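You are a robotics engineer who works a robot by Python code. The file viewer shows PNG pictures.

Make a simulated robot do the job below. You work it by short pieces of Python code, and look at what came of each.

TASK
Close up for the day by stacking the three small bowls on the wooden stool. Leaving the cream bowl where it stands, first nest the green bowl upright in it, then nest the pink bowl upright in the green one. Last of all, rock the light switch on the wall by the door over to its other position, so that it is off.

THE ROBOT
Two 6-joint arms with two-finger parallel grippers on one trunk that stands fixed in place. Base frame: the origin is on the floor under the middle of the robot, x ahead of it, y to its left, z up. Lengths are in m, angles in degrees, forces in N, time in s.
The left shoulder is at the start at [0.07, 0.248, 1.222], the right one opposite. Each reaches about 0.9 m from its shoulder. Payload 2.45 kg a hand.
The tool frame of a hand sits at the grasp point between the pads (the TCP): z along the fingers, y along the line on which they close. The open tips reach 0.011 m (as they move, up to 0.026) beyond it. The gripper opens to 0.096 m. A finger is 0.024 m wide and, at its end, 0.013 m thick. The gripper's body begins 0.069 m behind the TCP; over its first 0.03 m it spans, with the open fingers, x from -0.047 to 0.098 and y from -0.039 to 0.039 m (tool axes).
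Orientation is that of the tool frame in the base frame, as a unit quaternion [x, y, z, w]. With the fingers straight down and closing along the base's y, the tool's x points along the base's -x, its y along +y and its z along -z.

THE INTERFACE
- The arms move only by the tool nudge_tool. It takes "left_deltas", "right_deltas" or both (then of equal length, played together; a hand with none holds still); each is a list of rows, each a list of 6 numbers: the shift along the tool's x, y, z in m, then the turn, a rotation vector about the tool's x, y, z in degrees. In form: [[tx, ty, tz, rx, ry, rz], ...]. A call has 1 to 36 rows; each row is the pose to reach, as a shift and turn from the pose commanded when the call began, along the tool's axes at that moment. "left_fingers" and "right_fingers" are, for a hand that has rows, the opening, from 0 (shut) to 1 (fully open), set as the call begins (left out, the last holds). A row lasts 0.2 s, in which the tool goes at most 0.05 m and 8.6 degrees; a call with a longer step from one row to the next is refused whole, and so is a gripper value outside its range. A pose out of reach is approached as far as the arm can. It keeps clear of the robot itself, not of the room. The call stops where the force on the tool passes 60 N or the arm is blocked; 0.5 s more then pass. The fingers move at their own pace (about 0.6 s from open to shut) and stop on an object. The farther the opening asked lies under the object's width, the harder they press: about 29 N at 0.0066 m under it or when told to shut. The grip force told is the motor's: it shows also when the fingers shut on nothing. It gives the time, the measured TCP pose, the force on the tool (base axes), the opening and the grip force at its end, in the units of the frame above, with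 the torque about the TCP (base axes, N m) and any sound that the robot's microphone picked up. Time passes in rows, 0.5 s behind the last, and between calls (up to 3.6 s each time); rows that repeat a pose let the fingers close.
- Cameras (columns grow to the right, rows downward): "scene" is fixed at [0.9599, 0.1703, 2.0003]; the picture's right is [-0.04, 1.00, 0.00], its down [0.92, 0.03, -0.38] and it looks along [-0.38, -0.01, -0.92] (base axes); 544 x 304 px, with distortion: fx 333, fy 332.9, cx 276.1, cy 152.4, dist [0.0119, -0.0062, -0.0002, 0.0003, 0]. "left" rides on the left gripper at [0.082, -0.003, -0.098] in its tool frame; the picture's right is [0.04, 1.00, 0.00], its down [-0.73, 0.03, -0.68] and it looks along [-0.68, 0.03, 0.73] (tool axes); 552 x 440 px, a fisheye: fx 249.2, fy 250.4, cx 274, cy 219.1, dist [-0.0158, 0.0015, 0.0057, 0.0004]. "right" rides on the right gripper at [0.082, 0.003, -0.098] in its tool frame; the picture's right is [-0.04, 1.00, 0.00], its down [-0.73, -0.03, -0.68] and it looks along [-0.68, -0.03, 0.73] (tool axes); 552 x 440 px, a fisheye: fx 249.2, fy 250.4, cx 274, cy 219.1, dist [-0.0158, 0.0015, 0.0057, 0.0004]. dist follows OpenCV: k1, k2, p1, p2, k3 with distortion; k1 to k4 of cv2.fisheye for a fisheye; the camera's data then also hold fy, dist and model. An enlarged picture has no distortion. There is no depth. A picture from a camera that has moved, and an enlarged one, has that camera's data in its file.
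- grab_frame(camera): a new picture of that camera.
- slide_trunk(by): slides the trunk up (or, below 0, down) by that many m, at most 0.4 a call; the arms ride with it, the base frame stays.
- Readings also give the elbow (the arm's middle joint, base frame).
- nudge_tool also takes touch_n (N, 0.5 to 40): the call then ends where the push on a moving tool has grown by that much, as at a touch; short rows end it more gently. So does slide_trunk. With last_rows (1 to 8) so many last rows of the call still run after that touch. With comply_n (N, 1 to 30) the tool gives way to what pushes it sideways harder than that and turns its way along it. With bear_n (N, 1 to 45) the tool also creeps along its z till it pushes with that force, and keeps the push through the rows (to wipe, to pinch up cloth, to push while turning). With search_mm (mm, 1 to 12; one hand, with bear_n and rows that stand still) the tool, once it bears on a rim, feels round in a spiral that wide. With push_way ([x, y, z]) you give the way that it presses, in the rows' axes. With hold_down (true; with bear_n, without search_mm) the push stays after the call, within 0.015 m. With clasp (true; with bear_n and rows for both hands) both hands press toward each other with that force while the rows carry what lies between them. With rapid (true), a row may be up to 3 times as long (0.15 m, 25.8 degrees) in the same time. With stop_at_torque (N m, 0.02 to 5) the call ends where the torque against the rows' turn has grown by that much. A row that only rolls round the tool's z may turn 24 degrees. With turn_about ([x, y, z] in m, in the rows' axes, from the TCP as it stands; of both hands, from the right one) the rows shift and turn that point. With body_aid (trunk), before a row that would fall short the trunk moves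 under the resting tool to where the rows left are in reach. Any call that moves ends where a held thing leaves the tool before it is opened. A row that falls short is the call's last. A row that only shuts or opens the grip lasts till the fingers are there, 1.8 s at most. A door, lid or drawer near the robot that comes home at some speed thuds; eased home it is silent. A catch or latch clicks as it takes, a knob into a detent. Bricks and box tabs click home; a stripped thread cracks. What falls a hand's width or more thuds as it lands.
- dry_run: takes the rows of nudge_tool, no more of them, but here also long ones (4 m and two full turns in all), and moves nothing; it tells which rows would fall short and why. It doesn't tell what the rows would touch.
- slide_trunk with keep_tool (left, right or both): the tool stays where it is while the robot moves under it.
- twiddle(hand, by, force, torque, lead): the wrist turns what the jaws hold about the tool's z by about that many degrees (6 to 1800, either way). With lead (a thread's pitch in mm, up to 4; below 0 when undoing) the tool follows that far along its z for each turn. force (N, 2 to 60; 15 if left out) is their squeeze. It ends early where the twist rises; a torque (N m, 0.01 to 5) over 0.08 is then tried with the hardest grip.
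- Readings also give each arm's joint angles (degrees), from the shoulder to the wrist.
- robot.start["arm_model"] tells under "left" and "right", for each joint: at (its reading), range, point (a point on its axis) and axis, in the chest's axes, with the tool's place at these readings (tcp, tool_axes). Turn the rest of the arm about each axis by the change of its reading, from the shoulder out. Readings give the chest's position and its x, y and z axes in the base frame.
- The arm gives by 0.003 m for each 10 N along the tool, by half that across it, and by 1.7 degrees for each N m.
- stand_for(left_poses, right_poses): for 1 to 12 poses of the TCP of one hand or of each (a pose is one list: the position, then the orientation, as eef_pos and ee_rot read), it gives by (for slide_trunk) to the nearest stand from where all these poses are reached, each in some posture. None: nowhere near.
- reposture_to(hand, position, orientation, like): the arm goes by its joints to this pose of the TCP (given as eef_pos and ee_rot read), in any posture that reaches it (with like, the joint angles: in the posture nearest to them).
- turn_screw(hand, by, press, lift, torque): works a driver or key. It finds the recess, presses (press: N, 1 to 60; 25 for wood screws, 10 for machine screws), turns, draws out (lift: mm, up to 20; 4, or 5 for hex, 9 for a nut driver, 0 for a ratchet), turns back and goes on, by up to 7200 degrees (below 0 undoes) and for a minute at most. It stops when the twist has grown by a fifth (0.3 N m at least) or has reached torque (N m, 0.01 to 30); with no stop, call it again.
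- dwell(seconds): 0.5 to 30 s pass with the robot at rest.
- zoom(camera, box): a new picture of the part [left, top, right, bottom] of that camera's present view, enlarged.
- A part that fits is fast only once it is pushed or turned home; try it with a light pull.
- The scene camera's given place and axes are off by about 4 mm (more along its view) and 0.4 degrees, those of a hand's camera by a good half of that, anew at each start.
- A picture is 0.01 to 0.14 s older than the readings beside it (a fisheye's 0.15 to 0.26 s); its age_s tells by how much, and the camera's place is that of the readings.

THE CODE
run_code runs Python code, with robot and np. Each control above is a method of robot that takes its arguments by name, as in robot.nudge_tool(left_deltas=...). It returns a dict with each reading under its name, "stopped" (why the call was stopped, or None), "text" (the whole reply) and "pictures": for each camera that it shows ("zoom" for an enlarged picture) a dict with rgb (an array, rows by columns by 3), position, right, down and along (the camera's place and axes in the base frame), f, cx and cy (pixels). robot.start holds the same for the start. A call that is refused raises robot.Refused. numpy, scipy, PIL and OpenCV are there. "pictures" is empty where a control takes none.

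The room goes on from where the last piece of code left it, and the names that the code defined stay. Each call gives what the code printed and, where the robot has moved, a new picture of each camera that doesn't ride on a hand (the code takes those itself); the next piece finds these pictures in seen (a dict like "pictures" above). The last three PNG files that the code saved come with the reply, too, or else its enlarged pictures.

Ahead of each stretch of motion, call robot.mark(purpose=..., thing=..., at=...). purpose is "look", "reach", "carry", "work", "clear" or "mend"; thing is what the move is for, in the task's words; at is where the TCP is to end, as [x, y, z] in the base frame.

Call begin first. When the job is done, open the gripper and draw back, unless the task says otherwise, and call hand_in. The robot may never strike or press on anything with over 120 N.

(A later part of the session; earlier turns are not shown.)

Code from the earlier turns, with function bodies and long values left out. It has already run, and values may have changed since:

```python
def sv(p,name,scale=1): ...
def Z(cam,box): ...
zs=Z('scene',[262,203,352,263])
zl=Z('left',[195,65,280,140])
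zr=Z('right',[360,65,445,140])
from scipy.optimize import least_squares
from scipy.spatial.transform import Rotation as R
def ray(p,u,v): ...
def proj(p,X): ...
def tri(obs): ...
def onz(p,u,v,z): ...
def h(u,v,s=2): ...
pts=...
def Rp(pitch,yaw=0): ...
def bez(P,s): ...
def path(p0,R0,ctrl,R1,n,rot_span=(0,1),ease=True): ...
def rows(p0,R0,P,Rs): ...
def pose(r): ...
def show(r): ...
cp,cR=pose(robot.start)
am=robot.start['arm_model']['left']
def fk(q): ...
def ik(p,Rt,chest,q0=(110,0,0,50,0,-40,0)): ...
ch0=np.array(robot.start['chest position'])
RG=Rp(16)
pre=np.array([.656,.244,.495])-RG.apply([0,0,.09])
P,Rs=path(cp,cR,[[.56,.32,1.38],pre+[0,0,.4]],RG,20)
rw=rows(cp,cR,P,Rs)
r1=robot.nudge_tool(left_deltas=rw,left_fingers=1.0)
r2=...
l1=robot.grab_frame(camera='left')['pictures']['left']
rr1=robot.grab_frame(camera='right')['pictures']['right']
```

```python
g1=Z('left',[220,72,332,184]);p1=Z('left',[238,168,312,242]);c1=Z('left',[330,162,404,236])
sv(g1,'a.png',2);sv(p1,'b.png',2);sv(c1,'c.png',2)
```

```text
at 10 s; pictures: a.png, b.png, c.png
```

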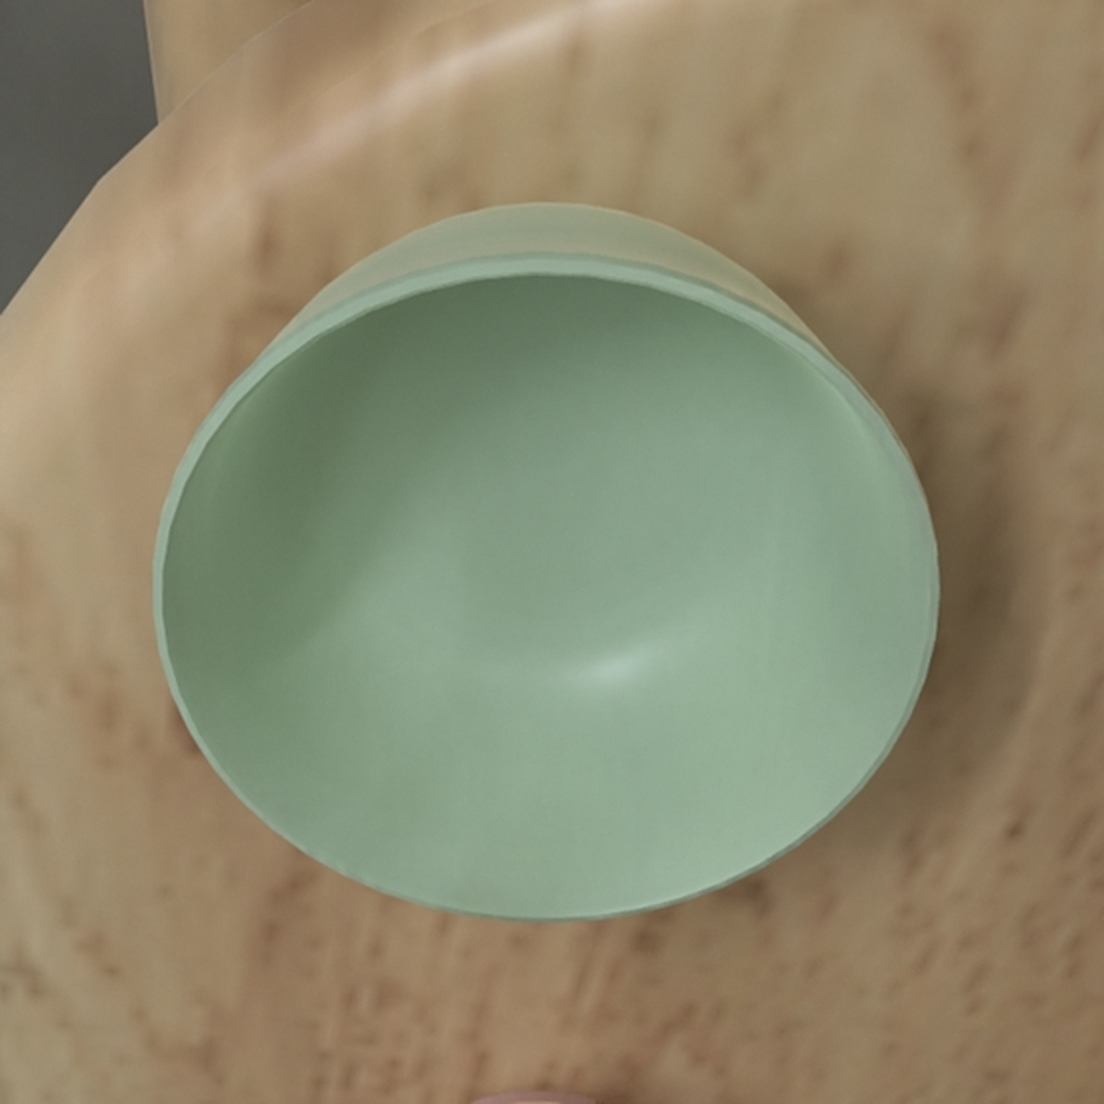

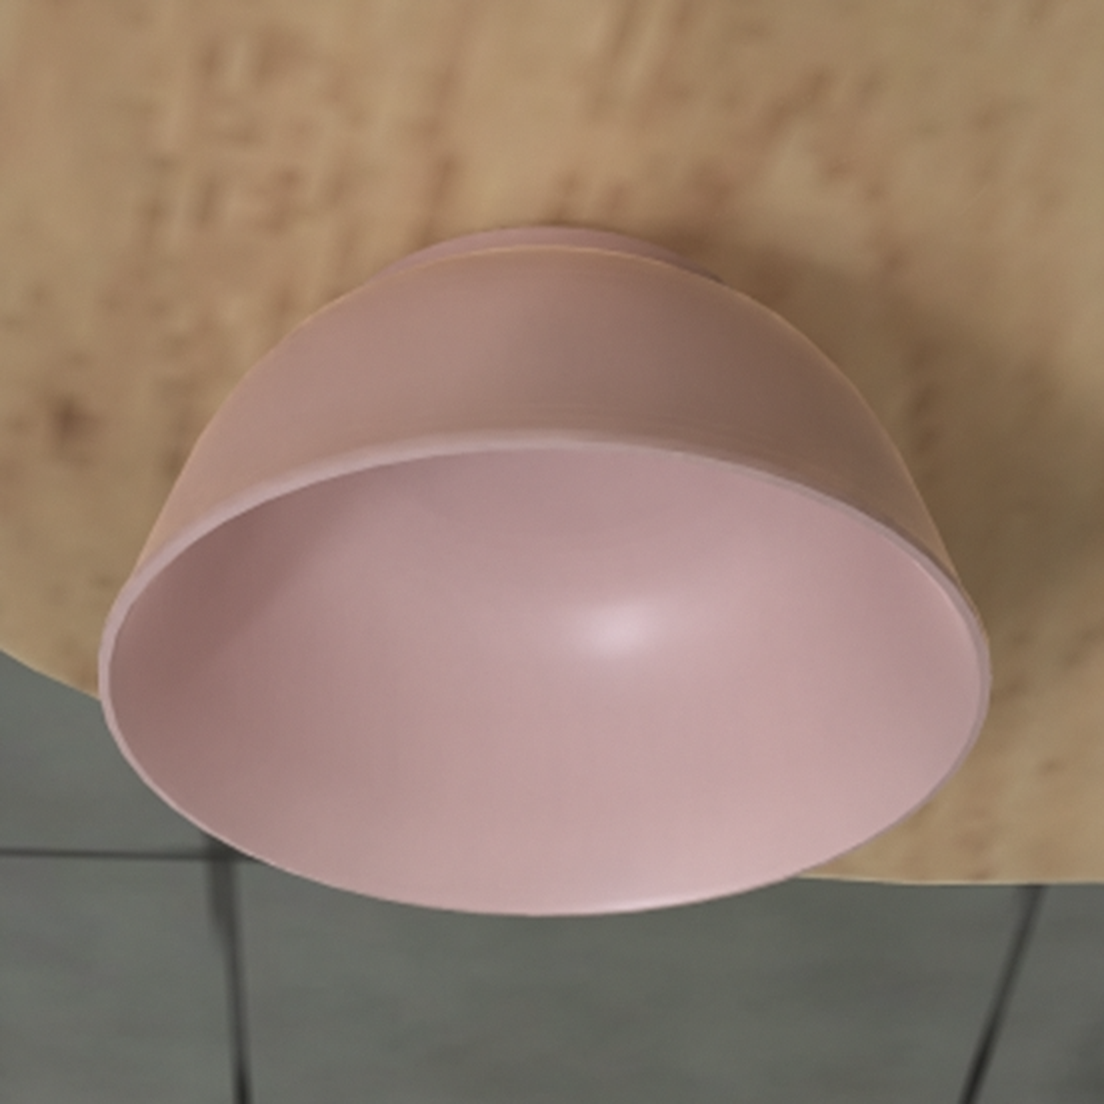

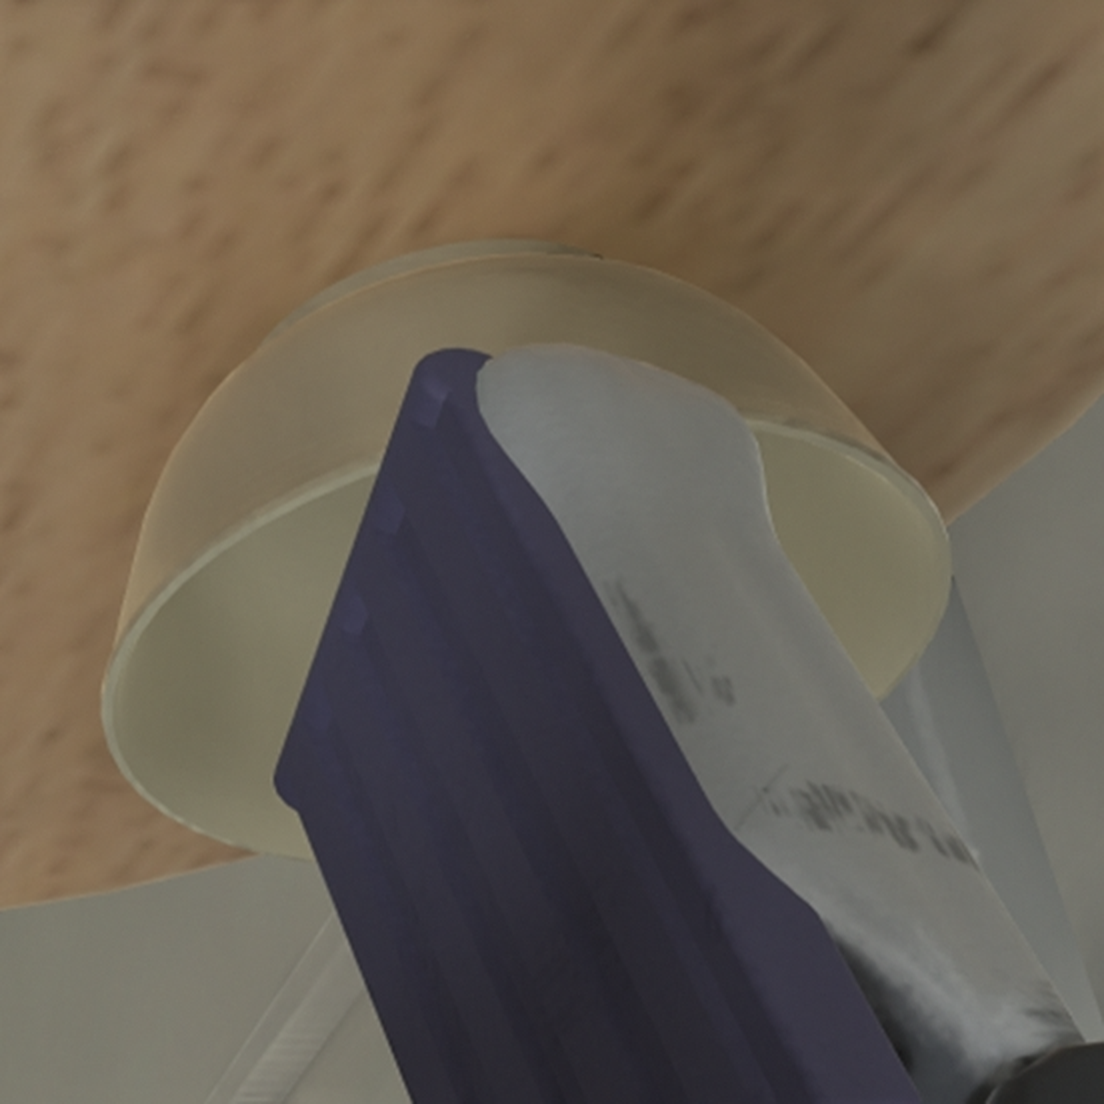

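```python
s1=Z('right',[415,100,505,190]);f1=Z('left',[125,165,235,275]);f2=Z('left',[325,170,435,280])
sv(s1,'a.png',2);sv(f1,'b.png',2);sv(f2,'c.png',2)
```

```text
at 10 s; pictures: a.png, b.png, c.png
```

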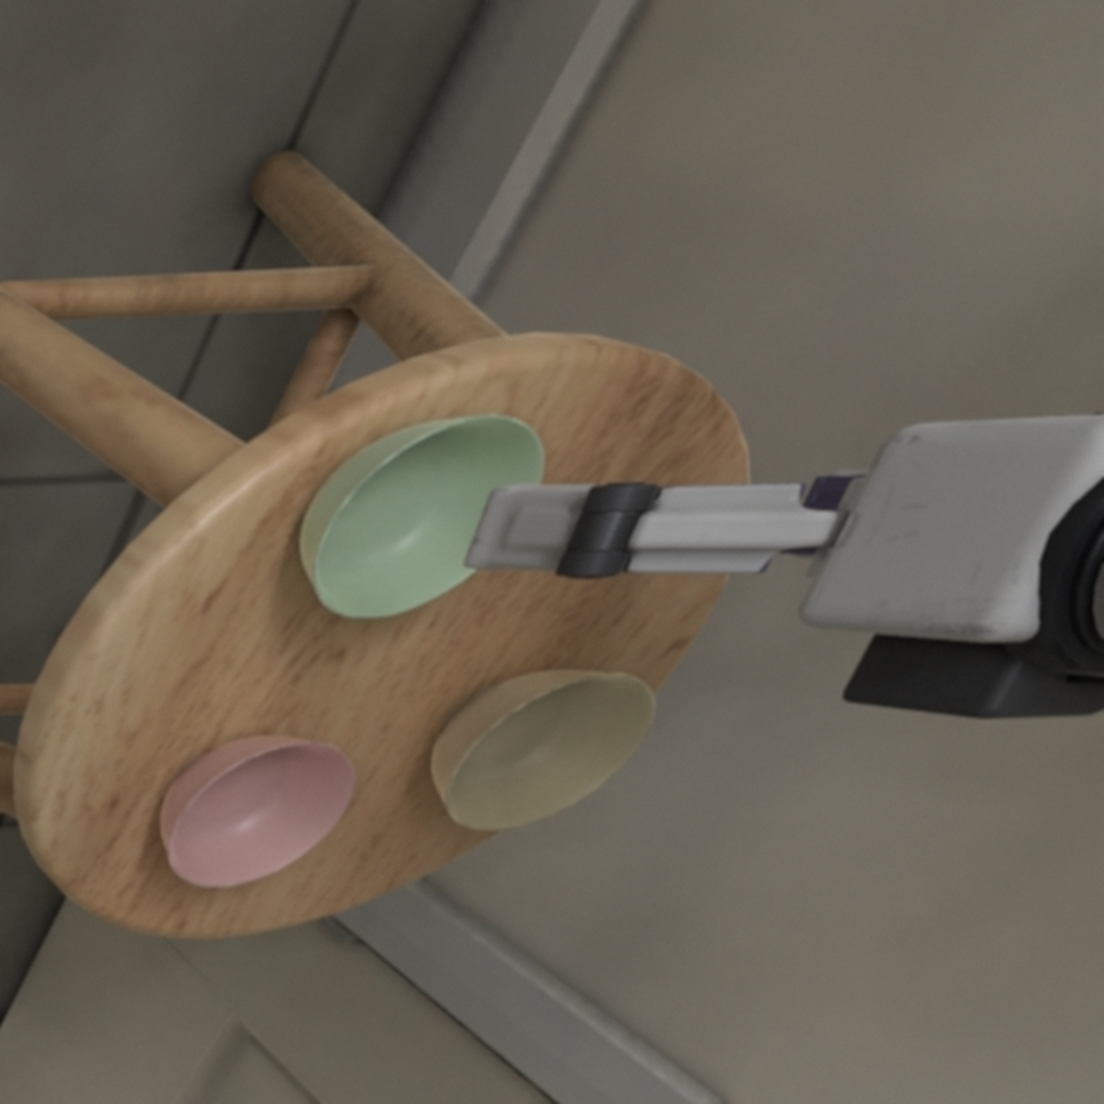

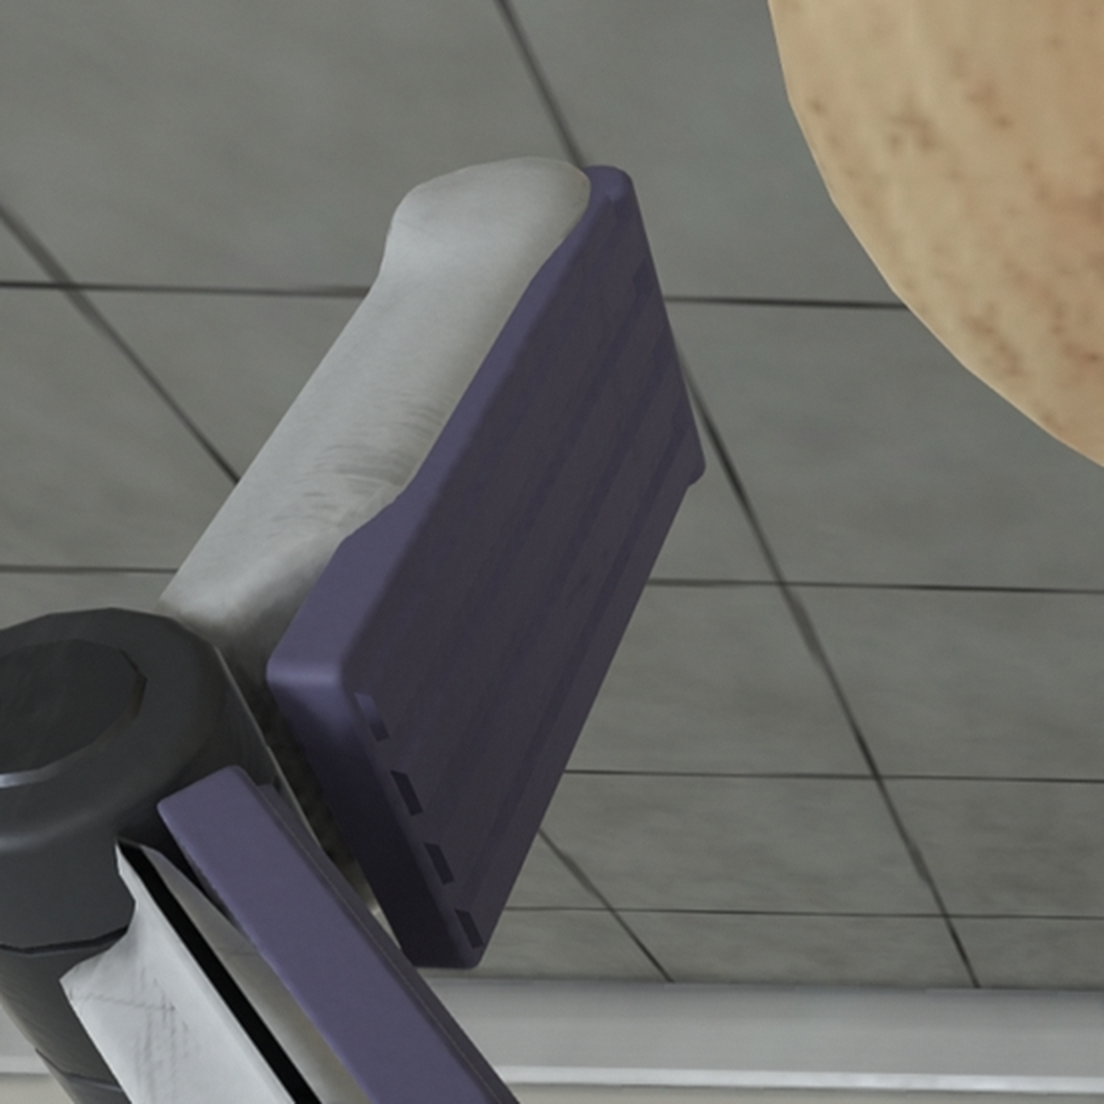

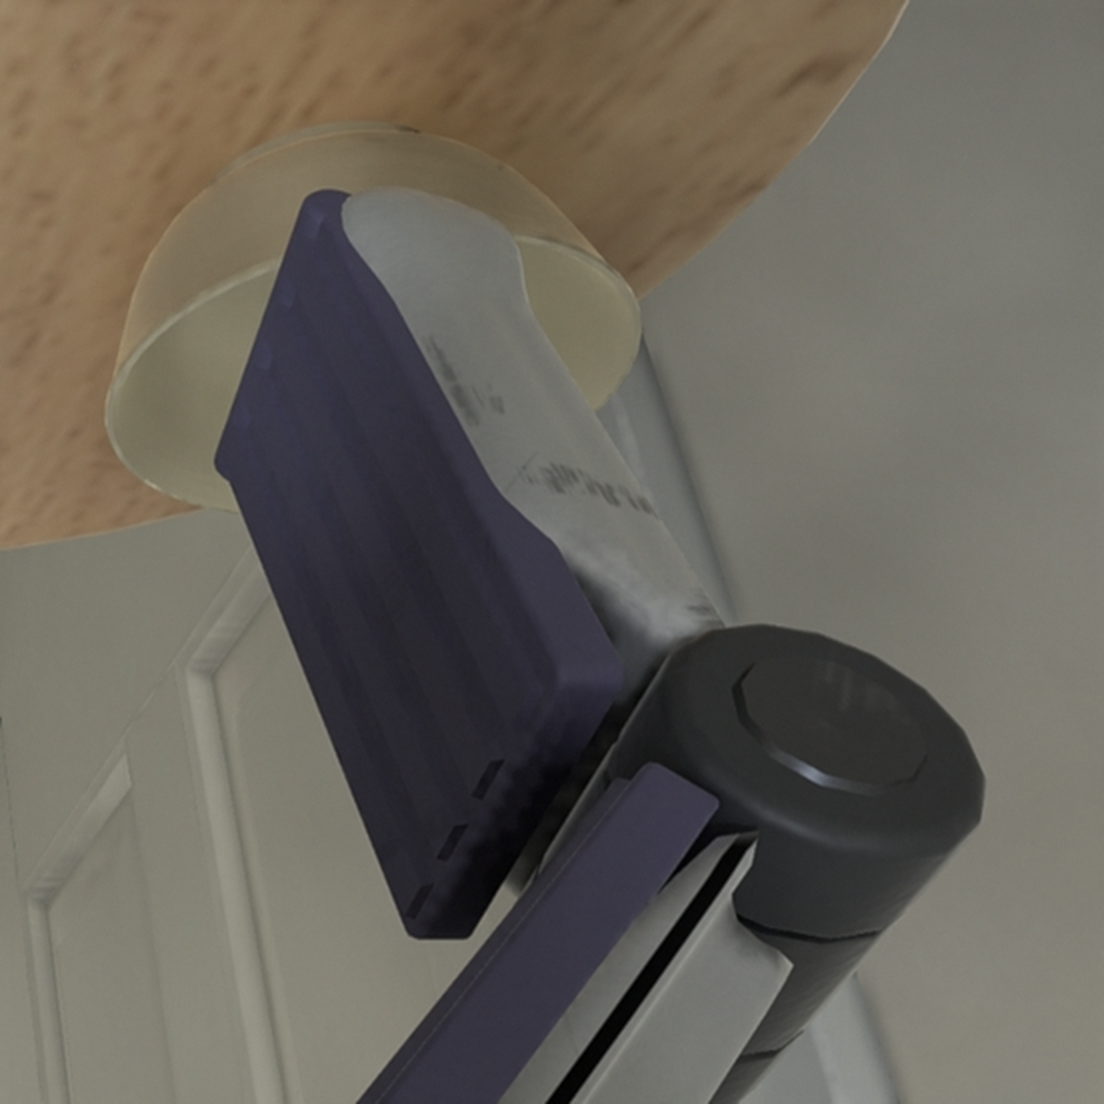

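```python
G=[(153,595),(175,475),(270,347),(400,277),(545,252),(700,280),(830,360),(910,460),(939,580),(920,680),(820,830),(700,898),(555,921),(400,898),(250,808),(175,700)]
K=[(98,675),(130,585),(250,495),(400,446),(550,432),(750,455),(900,530),(990,675),(940,785),(800,876),(550,915),(350,892),(200,828),(130,760)]
C=[(101,710),(140,615),(250,520),(370,462),(760,418),(870,447),(930,495),(951,560),(930,645),(880,698),(260,852),(180,824),(125,775)]
def fitc(p,U,z=None,rad=None,s=2):
    def res(x):
        zz=z if z is not None else x[2]; rr=rad if rad is not None else x[2]
        return [np.linalg.norm(onz(p,*h(*u,s),zz)[:2]-x[:2])-rr for u in U]
    c=np.mean([onz(p,*h(*u,s),z or .5) for u in U],axis=0)
    so=least_squares(res,[c[0],c[1],.04 if z is not None else .5]);return so.x.round(4),np.abs(so.fun).max().round(4)
for z in (.485,.49,.495,.5):
    print(z,fitc(g1,G,z),fitc(p1,K,z),fitc(c1,C,z))
    for i,p in enumerate((zs,zl,zr)): print('     ',[fitc(p,pts[k][i],z)[0] for k in('green','pink','cream')])
tp,tR=pose(r2)
def intool(p,u,v,y,tp,tR):
    o,d=ray(p,*h(u,v));o=tR.inv().apply(o-tp);d=tR.inv().apply(d);return (o+d*(y-o[1])/d[1]).round(4)
print([intool(f1,*u,-.048,tp,tR) for u in[(628,170),(706,470),(343,670),(478,966)]])
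print([intool(f2,*u,.048,tp,tR) for u in[(308,193),(214,464),(557,680),(410,937)]])
print('foot',[onz(p1,*h(548,226),z).round(4) for z in(.445,.45,.455,.46)])
```

```text
0.485 (array([0.6584, 0.2437, 0.0391]), np.float64(0.0005)) (array([0.7927, 0.2483, 0.0391]), np.float64(0.0008)) (array([0.7655, 0.3651, 0.0391]), np.float64(0.0004))
      [array([0.6471, 0.246 , 0.04  ]), array([0.7841, 0.2505, 0.0399]), array([0.756 , 0.3694, 0.0401])]
      [array([0.6579, 0.2447, 0.0396]), array([0.7936, 0.2494, 0.0398]), array([0.766 , 0.3671, 0.0397])]
      [array([0.6633, 0.2464, 0.0399]), array([0.7991, 0.251 , 0.0398]), array([0.7716, 0.3687, 0.0399])]
0.49 (array([0.6545, 0.2436, 0.038 ]), np.float64(0.0005)) (array([0.7848, 0.248 , 0.038 ]), np.float64(0.0008)) (array([0.7583, 0.3614, 0.0379]), np.float64(0.0004))
      [array([0.6482, 0.2458, 0.0398]), array([0.7847, 0.2503, 0.0398]), array([0.7566, 0.3688, 0.04  ])]
      [array([0.6567, 0.2457, 0.0394]), array([0.7918, 0.2504, 0.0396]), array([0.7643, 0.3675, 0.0395])]
      [array([0.6623, 0.2438, 0.0397]), array([0.7974, 0.2483, 0.0396]), array([0.77  , 0.3654, 0.0397])]
0.495 (array([0.6505, 0.2434, 0.0368]), np.float64(0.0005)) (array([0.7769, 0.2478, 0.0368]), np.float64(0.0007)) (array([0.7512, 0.3577, 0.0368]), np.float64(0.0003))
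      [array([0.6492, 0.2455, 0.0397]), array([0.7853, 0.25  , 0.0397]), array([0.7573, 0.3681, 0.0398])]
      [array([0.6555, 0.2468, 0.0392]), array([0.79  , 0.2514, 0.0394]), array([0.7626, 0.368 , 0.0393])]
      [array([0.6614, 0.2412, 0.0395]), array([0.7957, 0.2457, 0.0394]), array([0.7685, 0.3621, 0.0395])]
0.5 (array([0.6465, 0.2433, 0.0357]), np.float64(0.0005)) (array([0.7689, 0.2475, 0.0357]), np.float64(0.0007)) (array([0.7441, 0.354 , 0.0356]), np.float64(0.0003))
      [array([0.6502, 0.2453, 0.0396]), array([0.7859, 0.2498, 0.0395]), array([0.758 , 0.3675, 0.0397])]
      [array([0.6543, 0.2478, 0.0391]), array([0.7882, 0.2524, 0.0393]), array([0.7609, 0.3684, 0.0391])]
      [array([0.6604, 0.2385, 0.0393]), array([0.794 , 0.243 , 0.0391]), array([0.7669, 0.3589, 0.0393])]
[array([ 0.0156, -0.048 ,  0.004 ]), array([-0.0074, -0.048 ,  0.0038]), array([ 0.0167, -0.048 , -0.0376]), array([-0.0046, -0.048 , -0.0378])]
[array([0.0092, 0.048 , 0.0136]), array([-0.0162,  0.048 ,  0.0139]), array([ 0.0104,  0.048 , -0.0325]), array([-0.0127,  0.048 , -0.0322])]
foot [array([0.7766, 0.2476, 0.445 ]), array([0.7706, 0.2474, 0.45  ]), array([0.7645, 0.2472, 0.455 ]), array([0.7585, 0.247 , 0.46  ])]
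at 10 s; pictures: none, as the robot has not moved
```

```python
last=r2
def go(ctrl,R1,n,rot_span=(0,1),ease=True,dry=False,hold=0,**kw):
    global last
    p0,R0=pose(last)
    P,Rs=path(p0,R0,ctrl,R1,n,rot_span,ease)
    rw=rows(p0,R0,P,Rs);rw+= [rw[-1]]*hold
    if dry:
        print('max step',np.linalg.norm(np.diff(np.vstack([p0,P]),axis=0),axis=1).max());print(robot.dry_run(left_deltas=rw)['text']);return P,Rs
    last=robot.nudge_tool(left_deltas=rw,**kw);show(last);print('stopped:',last['stopped']);return last
gc=np.array([.6588,.2459,.4843])
tg=gc-RG.apply([0,0,.009])
robot.mark(purpose='reach',thing='green bowl',at=list(map(float,tg)))
go([tg],RG,7);print(tg)
l2=robot.grab_frame(camera='left')['pictures']['left'];g2=Z('left',[165,95,385,265]);s2=Z('right',[425,100,495,170])
sv(l2,'a.png',2);sv(g2,'b.png',2);sv(s2,'c.png',2)
```

```text
time: 12.1
left_eef_pos: [0.656, 0.2463, 0.4934]
left_ee_rot: [-0.001, 0.991, -0.004, 0.137]
left_contact_force: [-0.3, 0.2, 0.9]
left_ft_torque: [0.05, 0.04, 0.02]
left_grip_width: 0.0961
left_gripper_force: 0.0
left_joint angles: [115.2, 0.0, 0.0, 87.1, 1.7, -12.1, -1.5]
left_elbow: [0.4211, 0.2477, 0.9567]
left joints allow a turn about the tool's z of: [170.0, -170.0]
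trunk travel left (down, up): [-0.307, 0.533]
chest position: [0.0041, 0.0002, 0.8229]
chest axes: [[1.0, 0.0, -0.0043], [0.0, 1.0, -0.0001], [0.0043, 0.0001, 1.0]]
stopped: None
[0.65631926 0.2459     0.49295136]
at 12 s; pictures: scene, a.png, b.png, c.png
```

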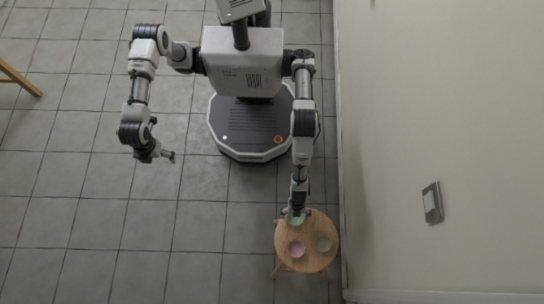

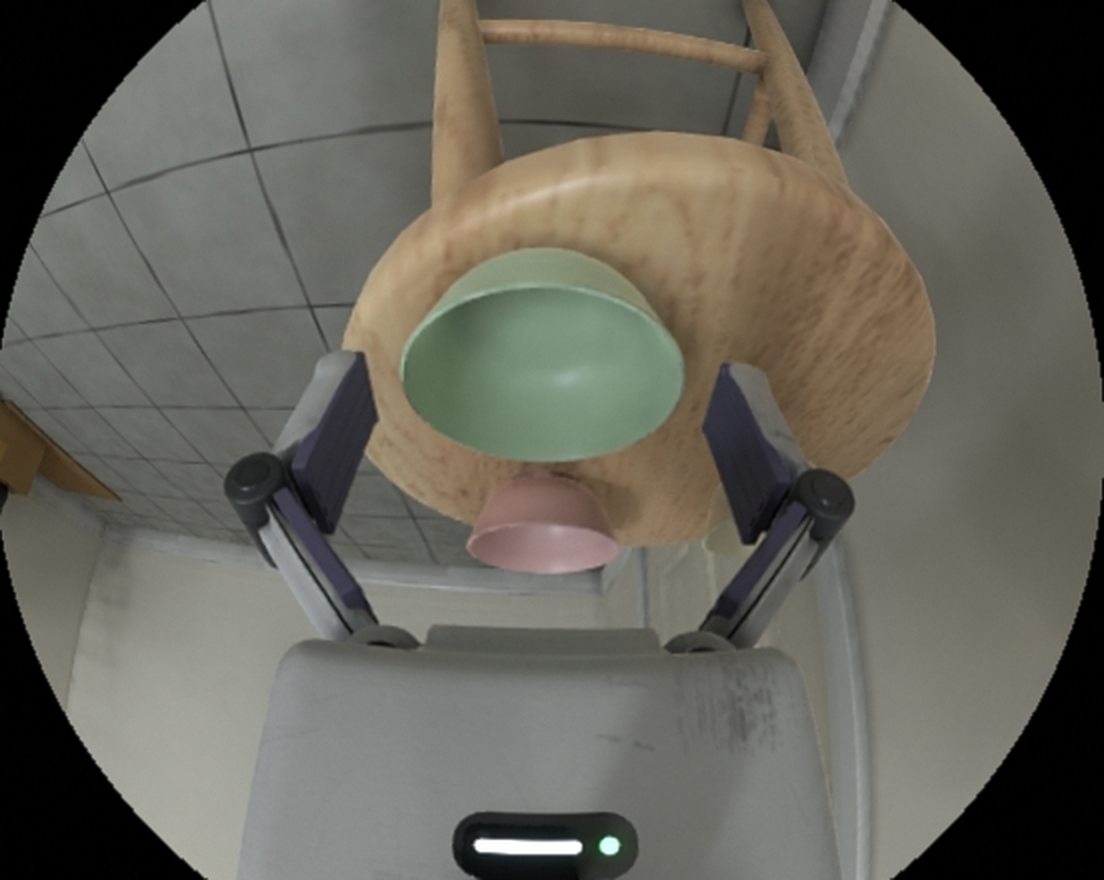

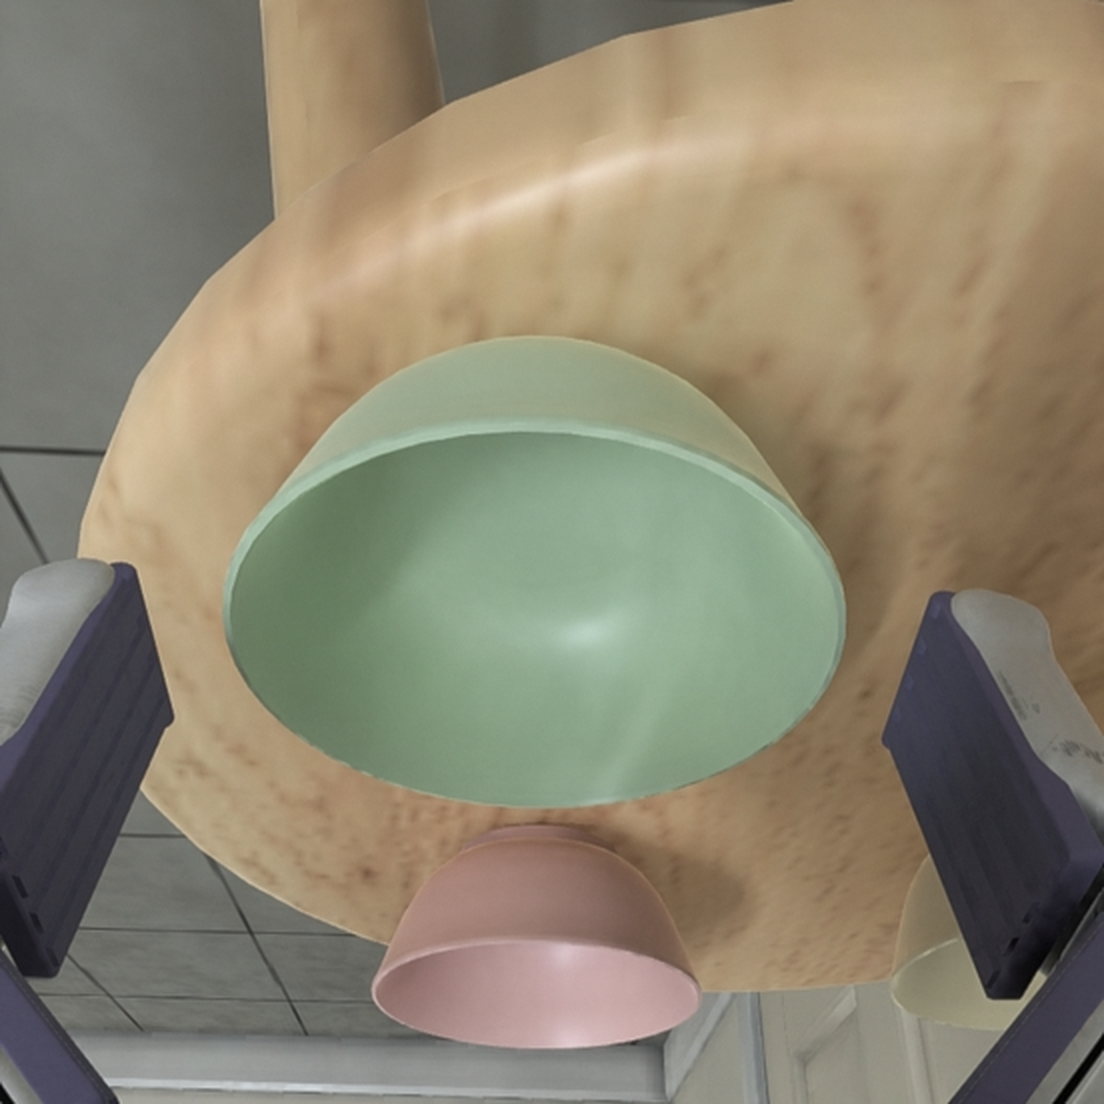

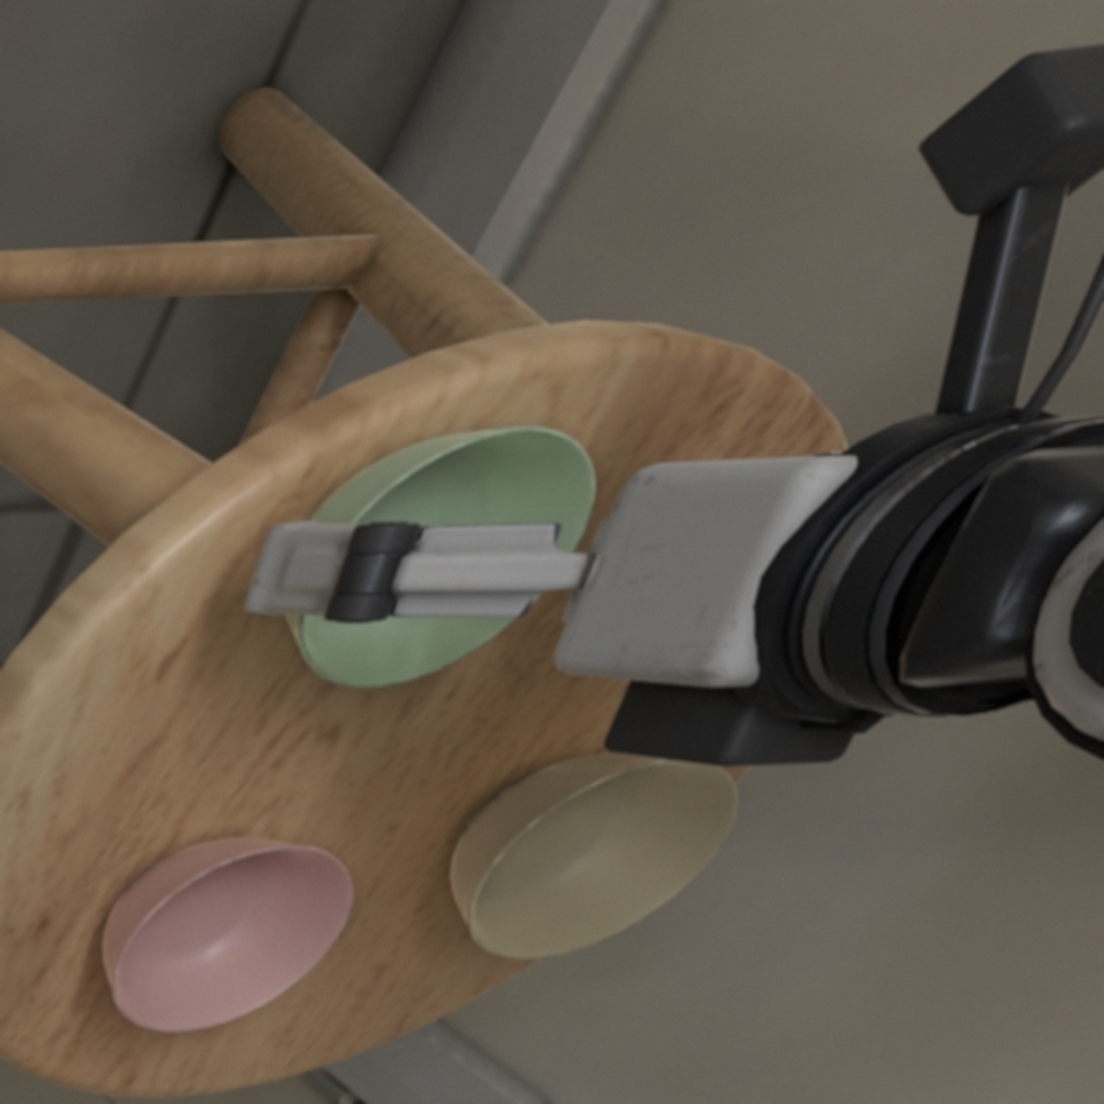

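```python
G2=[(223,610),(240,540),(300,478),(400,434),(530,418),(650,432),(760,484),(825,548),(846,620),(825,695),(760,752),(660,795),(545,807),(420,792),(320,750),(250,688)]
K2=[(372,990),(400,958),(470,941),(540,937),(620,947),(680,970),(702,997),(680,1024),(620,1042),(540,1049),(460,1041),(400,1021)]
for z in (.478,.48,.482,.484,.486):
    print(z,fitc(g1,G,z),fitc(g2,G2,z),'\n     ',fitc(p1,K,z),fitc(g2,K2,z), fitc(c1,C,z)[0])
tp,tR=pose(last)
print(tR.inv().apply(g2['position']-tp))
```

```text
0.478 (array([0.664 , 0.2439, 0.0407]), np.float64(0.0005)) (array([0.6669, 0.2456, 0.0421]), np.float64(0.0004)) 
      (array([0.8038, 0.2487, 0.0408]), np.float64(0.0008)) (array([0.811 , 0.2503, 0.0422]), np.float64(0.0008)) [0.7754 0.3703 0.0407]
0.48 (array([0.6624, 0.2439, 0.0403]), np.float64(0.0005)) (array([0.6642, 0.2456, 0.0411]), np.float64(0.0004)) 
      (array([0.8007, 0.2486, 0.0403]), np.float64(0.0008)) (array([0.805 , 0.2502, 0.0413]), np.float64(0.0008)) [0.7726 0.3688 0.0402]
0.482 (array([0.6608, 0.2438, 0.0398]), np.float64(0.0005)) (array([0.6616, 0.2456, 0.0402]), np.float64(0.0004)) 
      (array([0.7975, 0.2485, 0.0398]), np.float64(0.0008)) (array([0.799 , 0.25  , 0.0403]), np.float64(0.0008)) [0.7697 0.3673 0.0398]
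0.484 (array([0.6592, 0.2438, 0.0393]), np.float64(0.0005)) (array([0.6589, 0.2455, 0.0392]), np.float64(0.0004)) 
      (array([0.7943, 0.2484, 0.0394]), np.float64(0.0008)) (array([0.7931, 0.2499, 0.0393]), np.float64(0.0008)) [0.7669 0.3659 0.0393]
0.486 (array([0.6576, 0.2437, 0.0389]), np.float64(0.0005)) (array([0.6562, 0.2455, 0.0383]), np.float64(0.0004)) 
      (array([0.7911, 0.2483, 0.0389]), np.float64(0.0008)) (array([0.7871, 0.2497, 0.0384]), np.float64(0.0007)) [0.764  0.3644 0.0388]
[ 0.0827054  -0.00269832 -0.09840913]
at 12 s; pictures: none, as the robot has not moved
```

```python
gc=np.array([.6594,.247,.4836])
tg=gc-RG.apply([0,0,.0085])
robot.mark(purpose='reach',thing='green bowl',at=list(map(float,tg)))
go([tg],pose(last)[1],1,hold=2,left_fingers=.074/.096)
g3=Z('left',[165,95,385,265]);s3=Z('right',[425,100,495,170])
sv(g3,'b.png',2);sv(s3,'c.png',2)
```

```text
time: 12.9
left_eef_pos: [0.6568, 0.2479, 0.492]
left_ee_rot: [-0.001, 0.99, -0.004, 0.138]
left_contact_force: [0.9, 0.5, 1.9]
left_mean force: [-0.01, -0.74, 2.1]
left_ft_torque: [0.03, -0.04, 0.03]
left_grip_width: 0.0773
left_gripper_force: 11.2
left_joint angles: [115.0, 0.1, 0.0, 86.8, 1.5, -12.2, -1.4]
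left_elbow: [0.4237, 0.248, 0.9528]
left joints allow a turn about the tool's z of: [170.0, -170.0]
trunk travel left (down, up): [-0.307, 0.533]
chest position: [0.0037, 0.0001, 0.8229]
chest axes: [[1.0, 0.0, -0.0039], [0.0, 1.0, 0.0002], [0.0039, -0.0002, 1.0]]
stopped: None
at 13 s; pictures: scene, b.png, c.png
```

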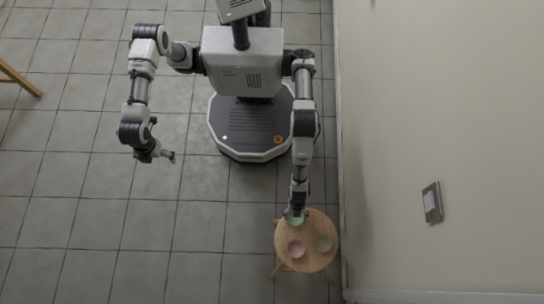

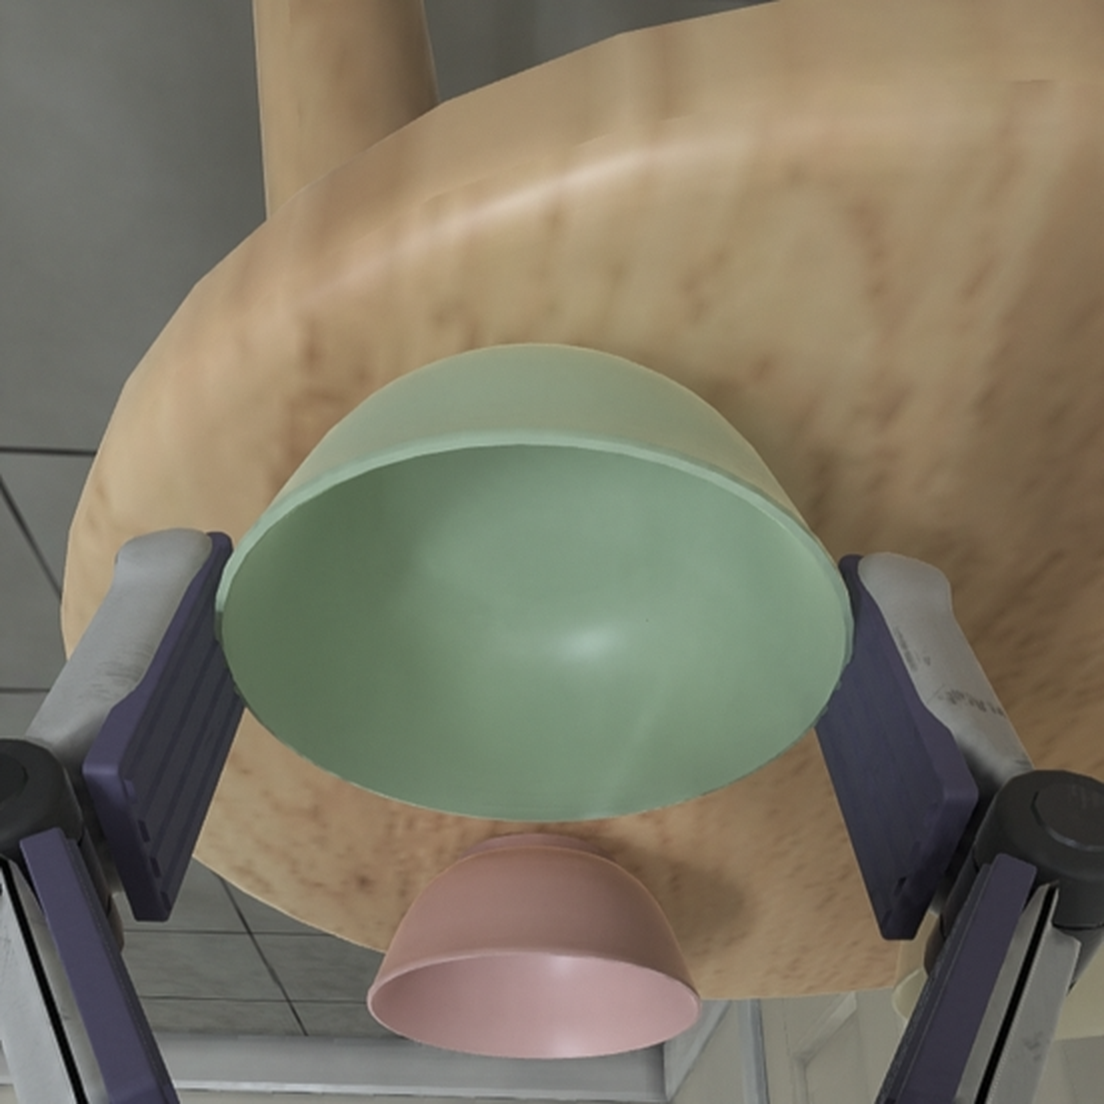

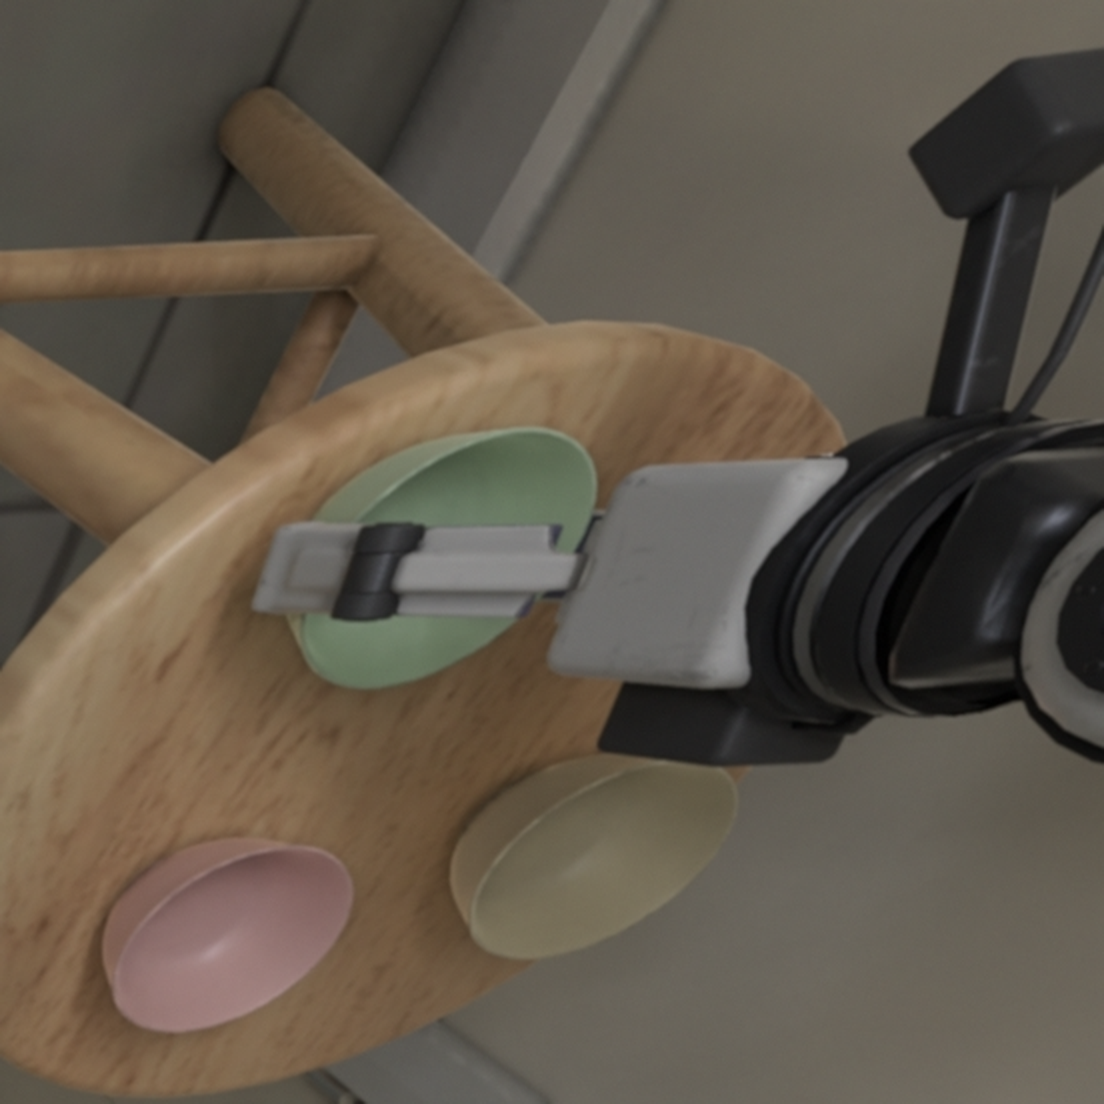

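```python
tp,tR=pose(last)
print([intool(g3,*u,-.0386-.0022,tp,tR) for u in[(230,536),(118,768),(168,920)]])
print([intool(g3,*u,.0386-.0022,tp,tR) for u in[(840,558),(943,790),(884,938)]])
print('open',[intool(g3,*u,-.048-.0022,tp,tR) for u in[(134,566),(55,976)]],[intool(g3,*u,.048-.0022,tp,tR) for u in[(932,594),(990,997)]])
print(tR.inv().apply(gc-tp))
sv(Z('left',[165,160,235,230]),'a.png',2);sv(Z('left',[310,160,380,230]),'b.png',2)
```

```text
[array([ 0.0134, -0.0408,  0.0159]), array([ 0.016 , -0.0408, -0.0289]), array([-0.0061, -0.0408, -0.0288])]
[array([0.0118, 0.0364, 0.018 ]), array([ 0.0141,  0.0364, -0.0269]), array([-0.0083,  0.0364, -0.0274])]
open [array([ 0.0139, -0.0502,  0.0078]), array([-0.0063, -0.0502, -0.036 ])] [array([0.0125, 0.0458, 0.0094]), array([-0.0082,  0.0458, -0.0349])]
[-0.00020103 -0.00083334  0.00879745]
at 13 s; pictures: a.png, b.png
```

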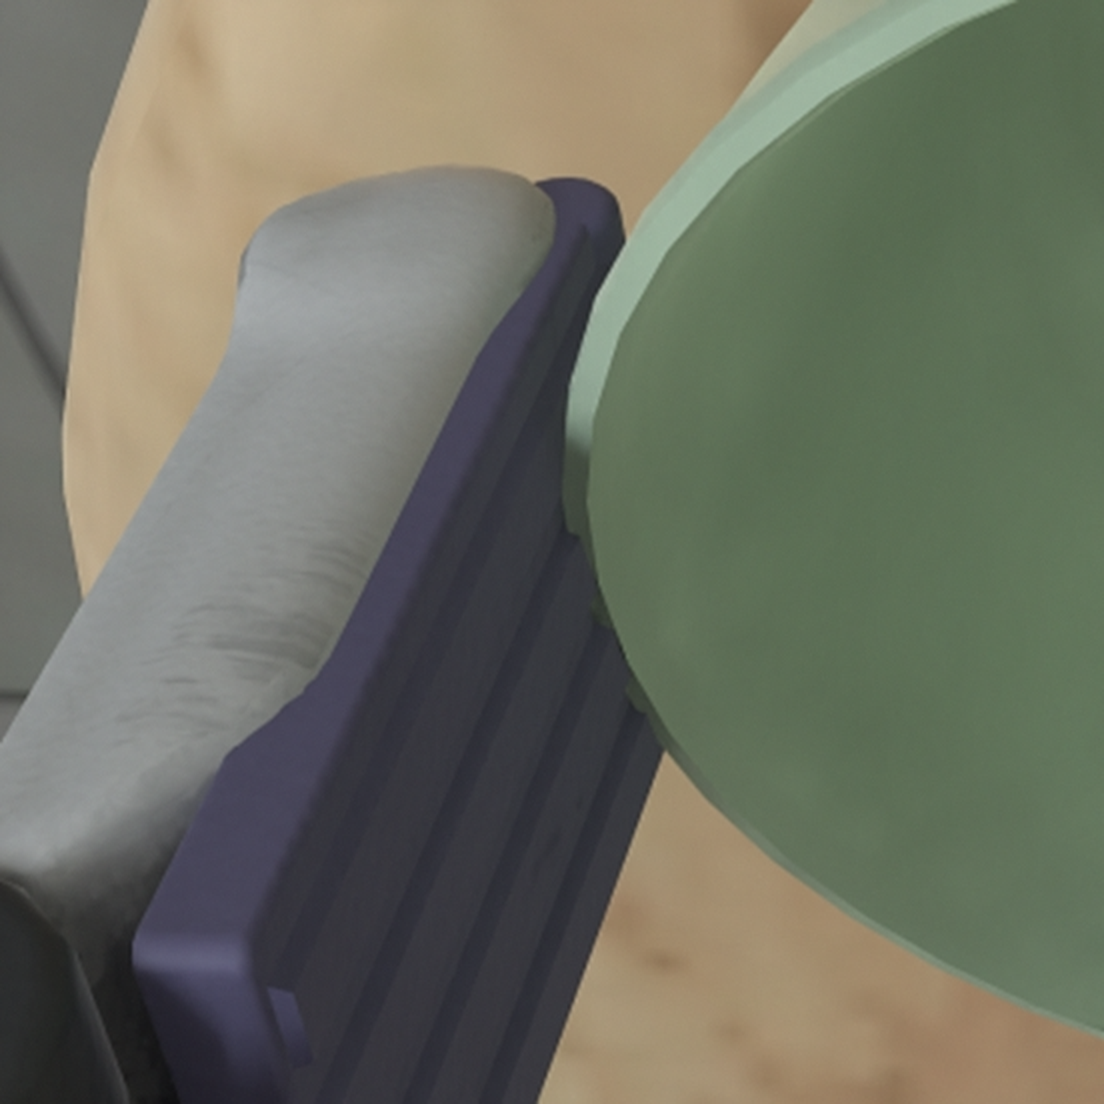

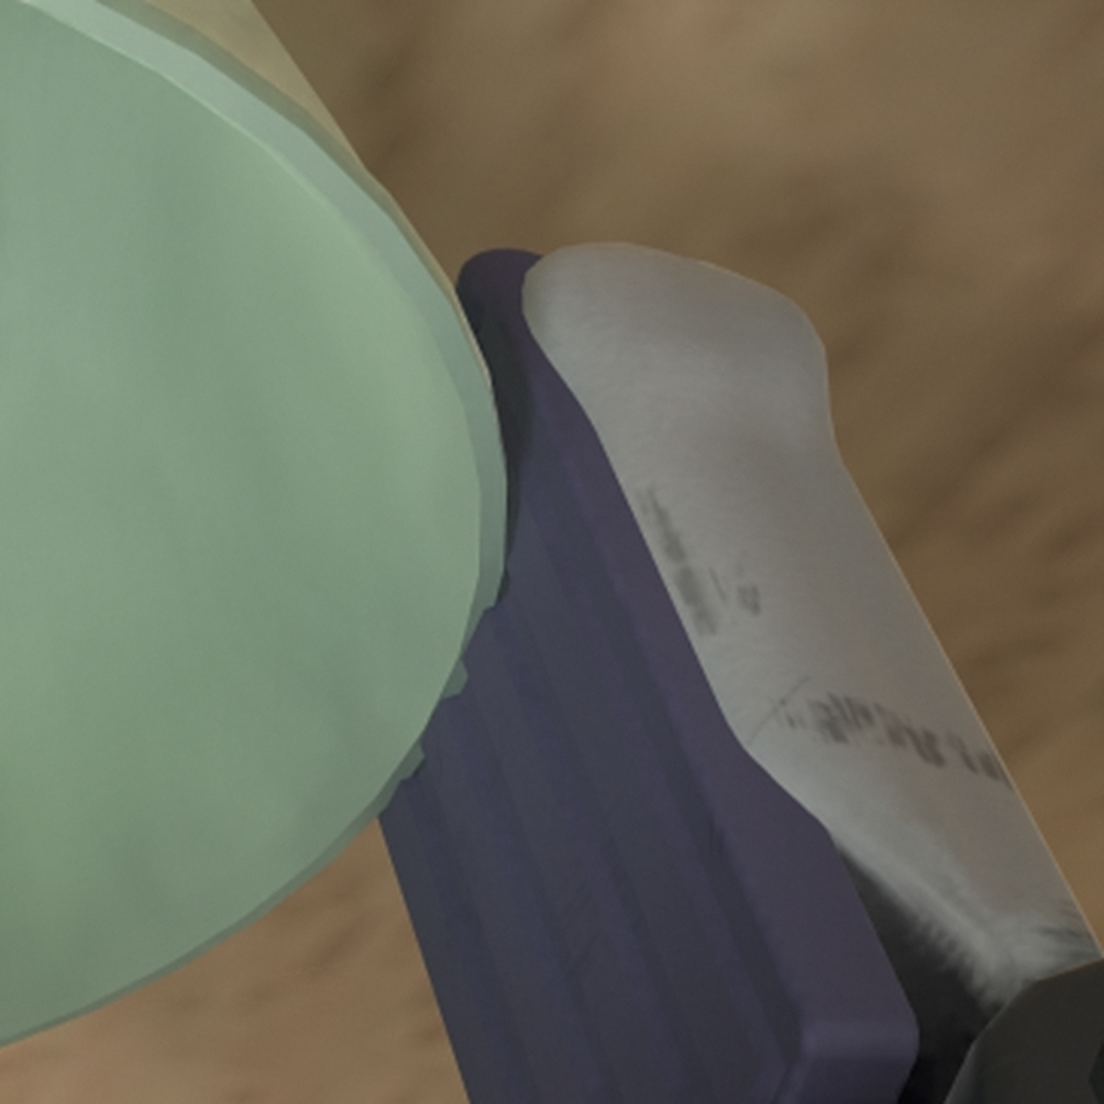

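```python
cc=np.array([.7675,.369,.4836])
off=-RG.apply([0,0,.0088])
tp,tR=pose(last)
hov=cc+off+[0,0,.044]
robot.mark(purpose='carry',thing='green bowl',at=list(map(float,cc+off+[0,0,.008])))
go([tp+[0,0,.035],tp+[0,0,.072],hov+[0,0,.03],hov],RG,15);print(hov)
l4=robot.grab_frame(camera='left')['pictures']['left'];g4=Z('left',[175,65,375,245]);s4=Z('right',[440,125,510,195])
sv(l4,'a.png',2);sv(g4,'b.png',2);sv(s4,'c.png',2)
```

```text
time: 16.4
left_eef_pos: [0.7671, 0.3667, 0.5345]
left_ee_rot: [0.002, 0.99, 0.003, 0.139]
left_contact_force: [-0.3, 0.1, -0.1]
left_ft_torque: [0.0, 0.0, -0.02]
left_grip_width: 0.0773
left_gripper_force: 10.5
left_joint angles: [104.5, 11.3, 0.0, 48.2, 0.2, -40.1, -11.7]
left_elbow: [0.4352, 0.3216, 0.8851]
left joints allow a turn about the tool's z of: [160.0, -180.0]
trunk travel left (down, up): [-0.307, 0.533]
chest position: [0.0042, 0.0006, 0.8229]
chest axes: [[1.0, 0.0, -0.0045], [0.0, 1.0, -0.0005], [0.0045, 0.0005, 1.0]]
stopped: None
[0.76507439 0.369      0.5360591 ]
at 16 s; pictures: scene, a.png, b.png, c.png
```

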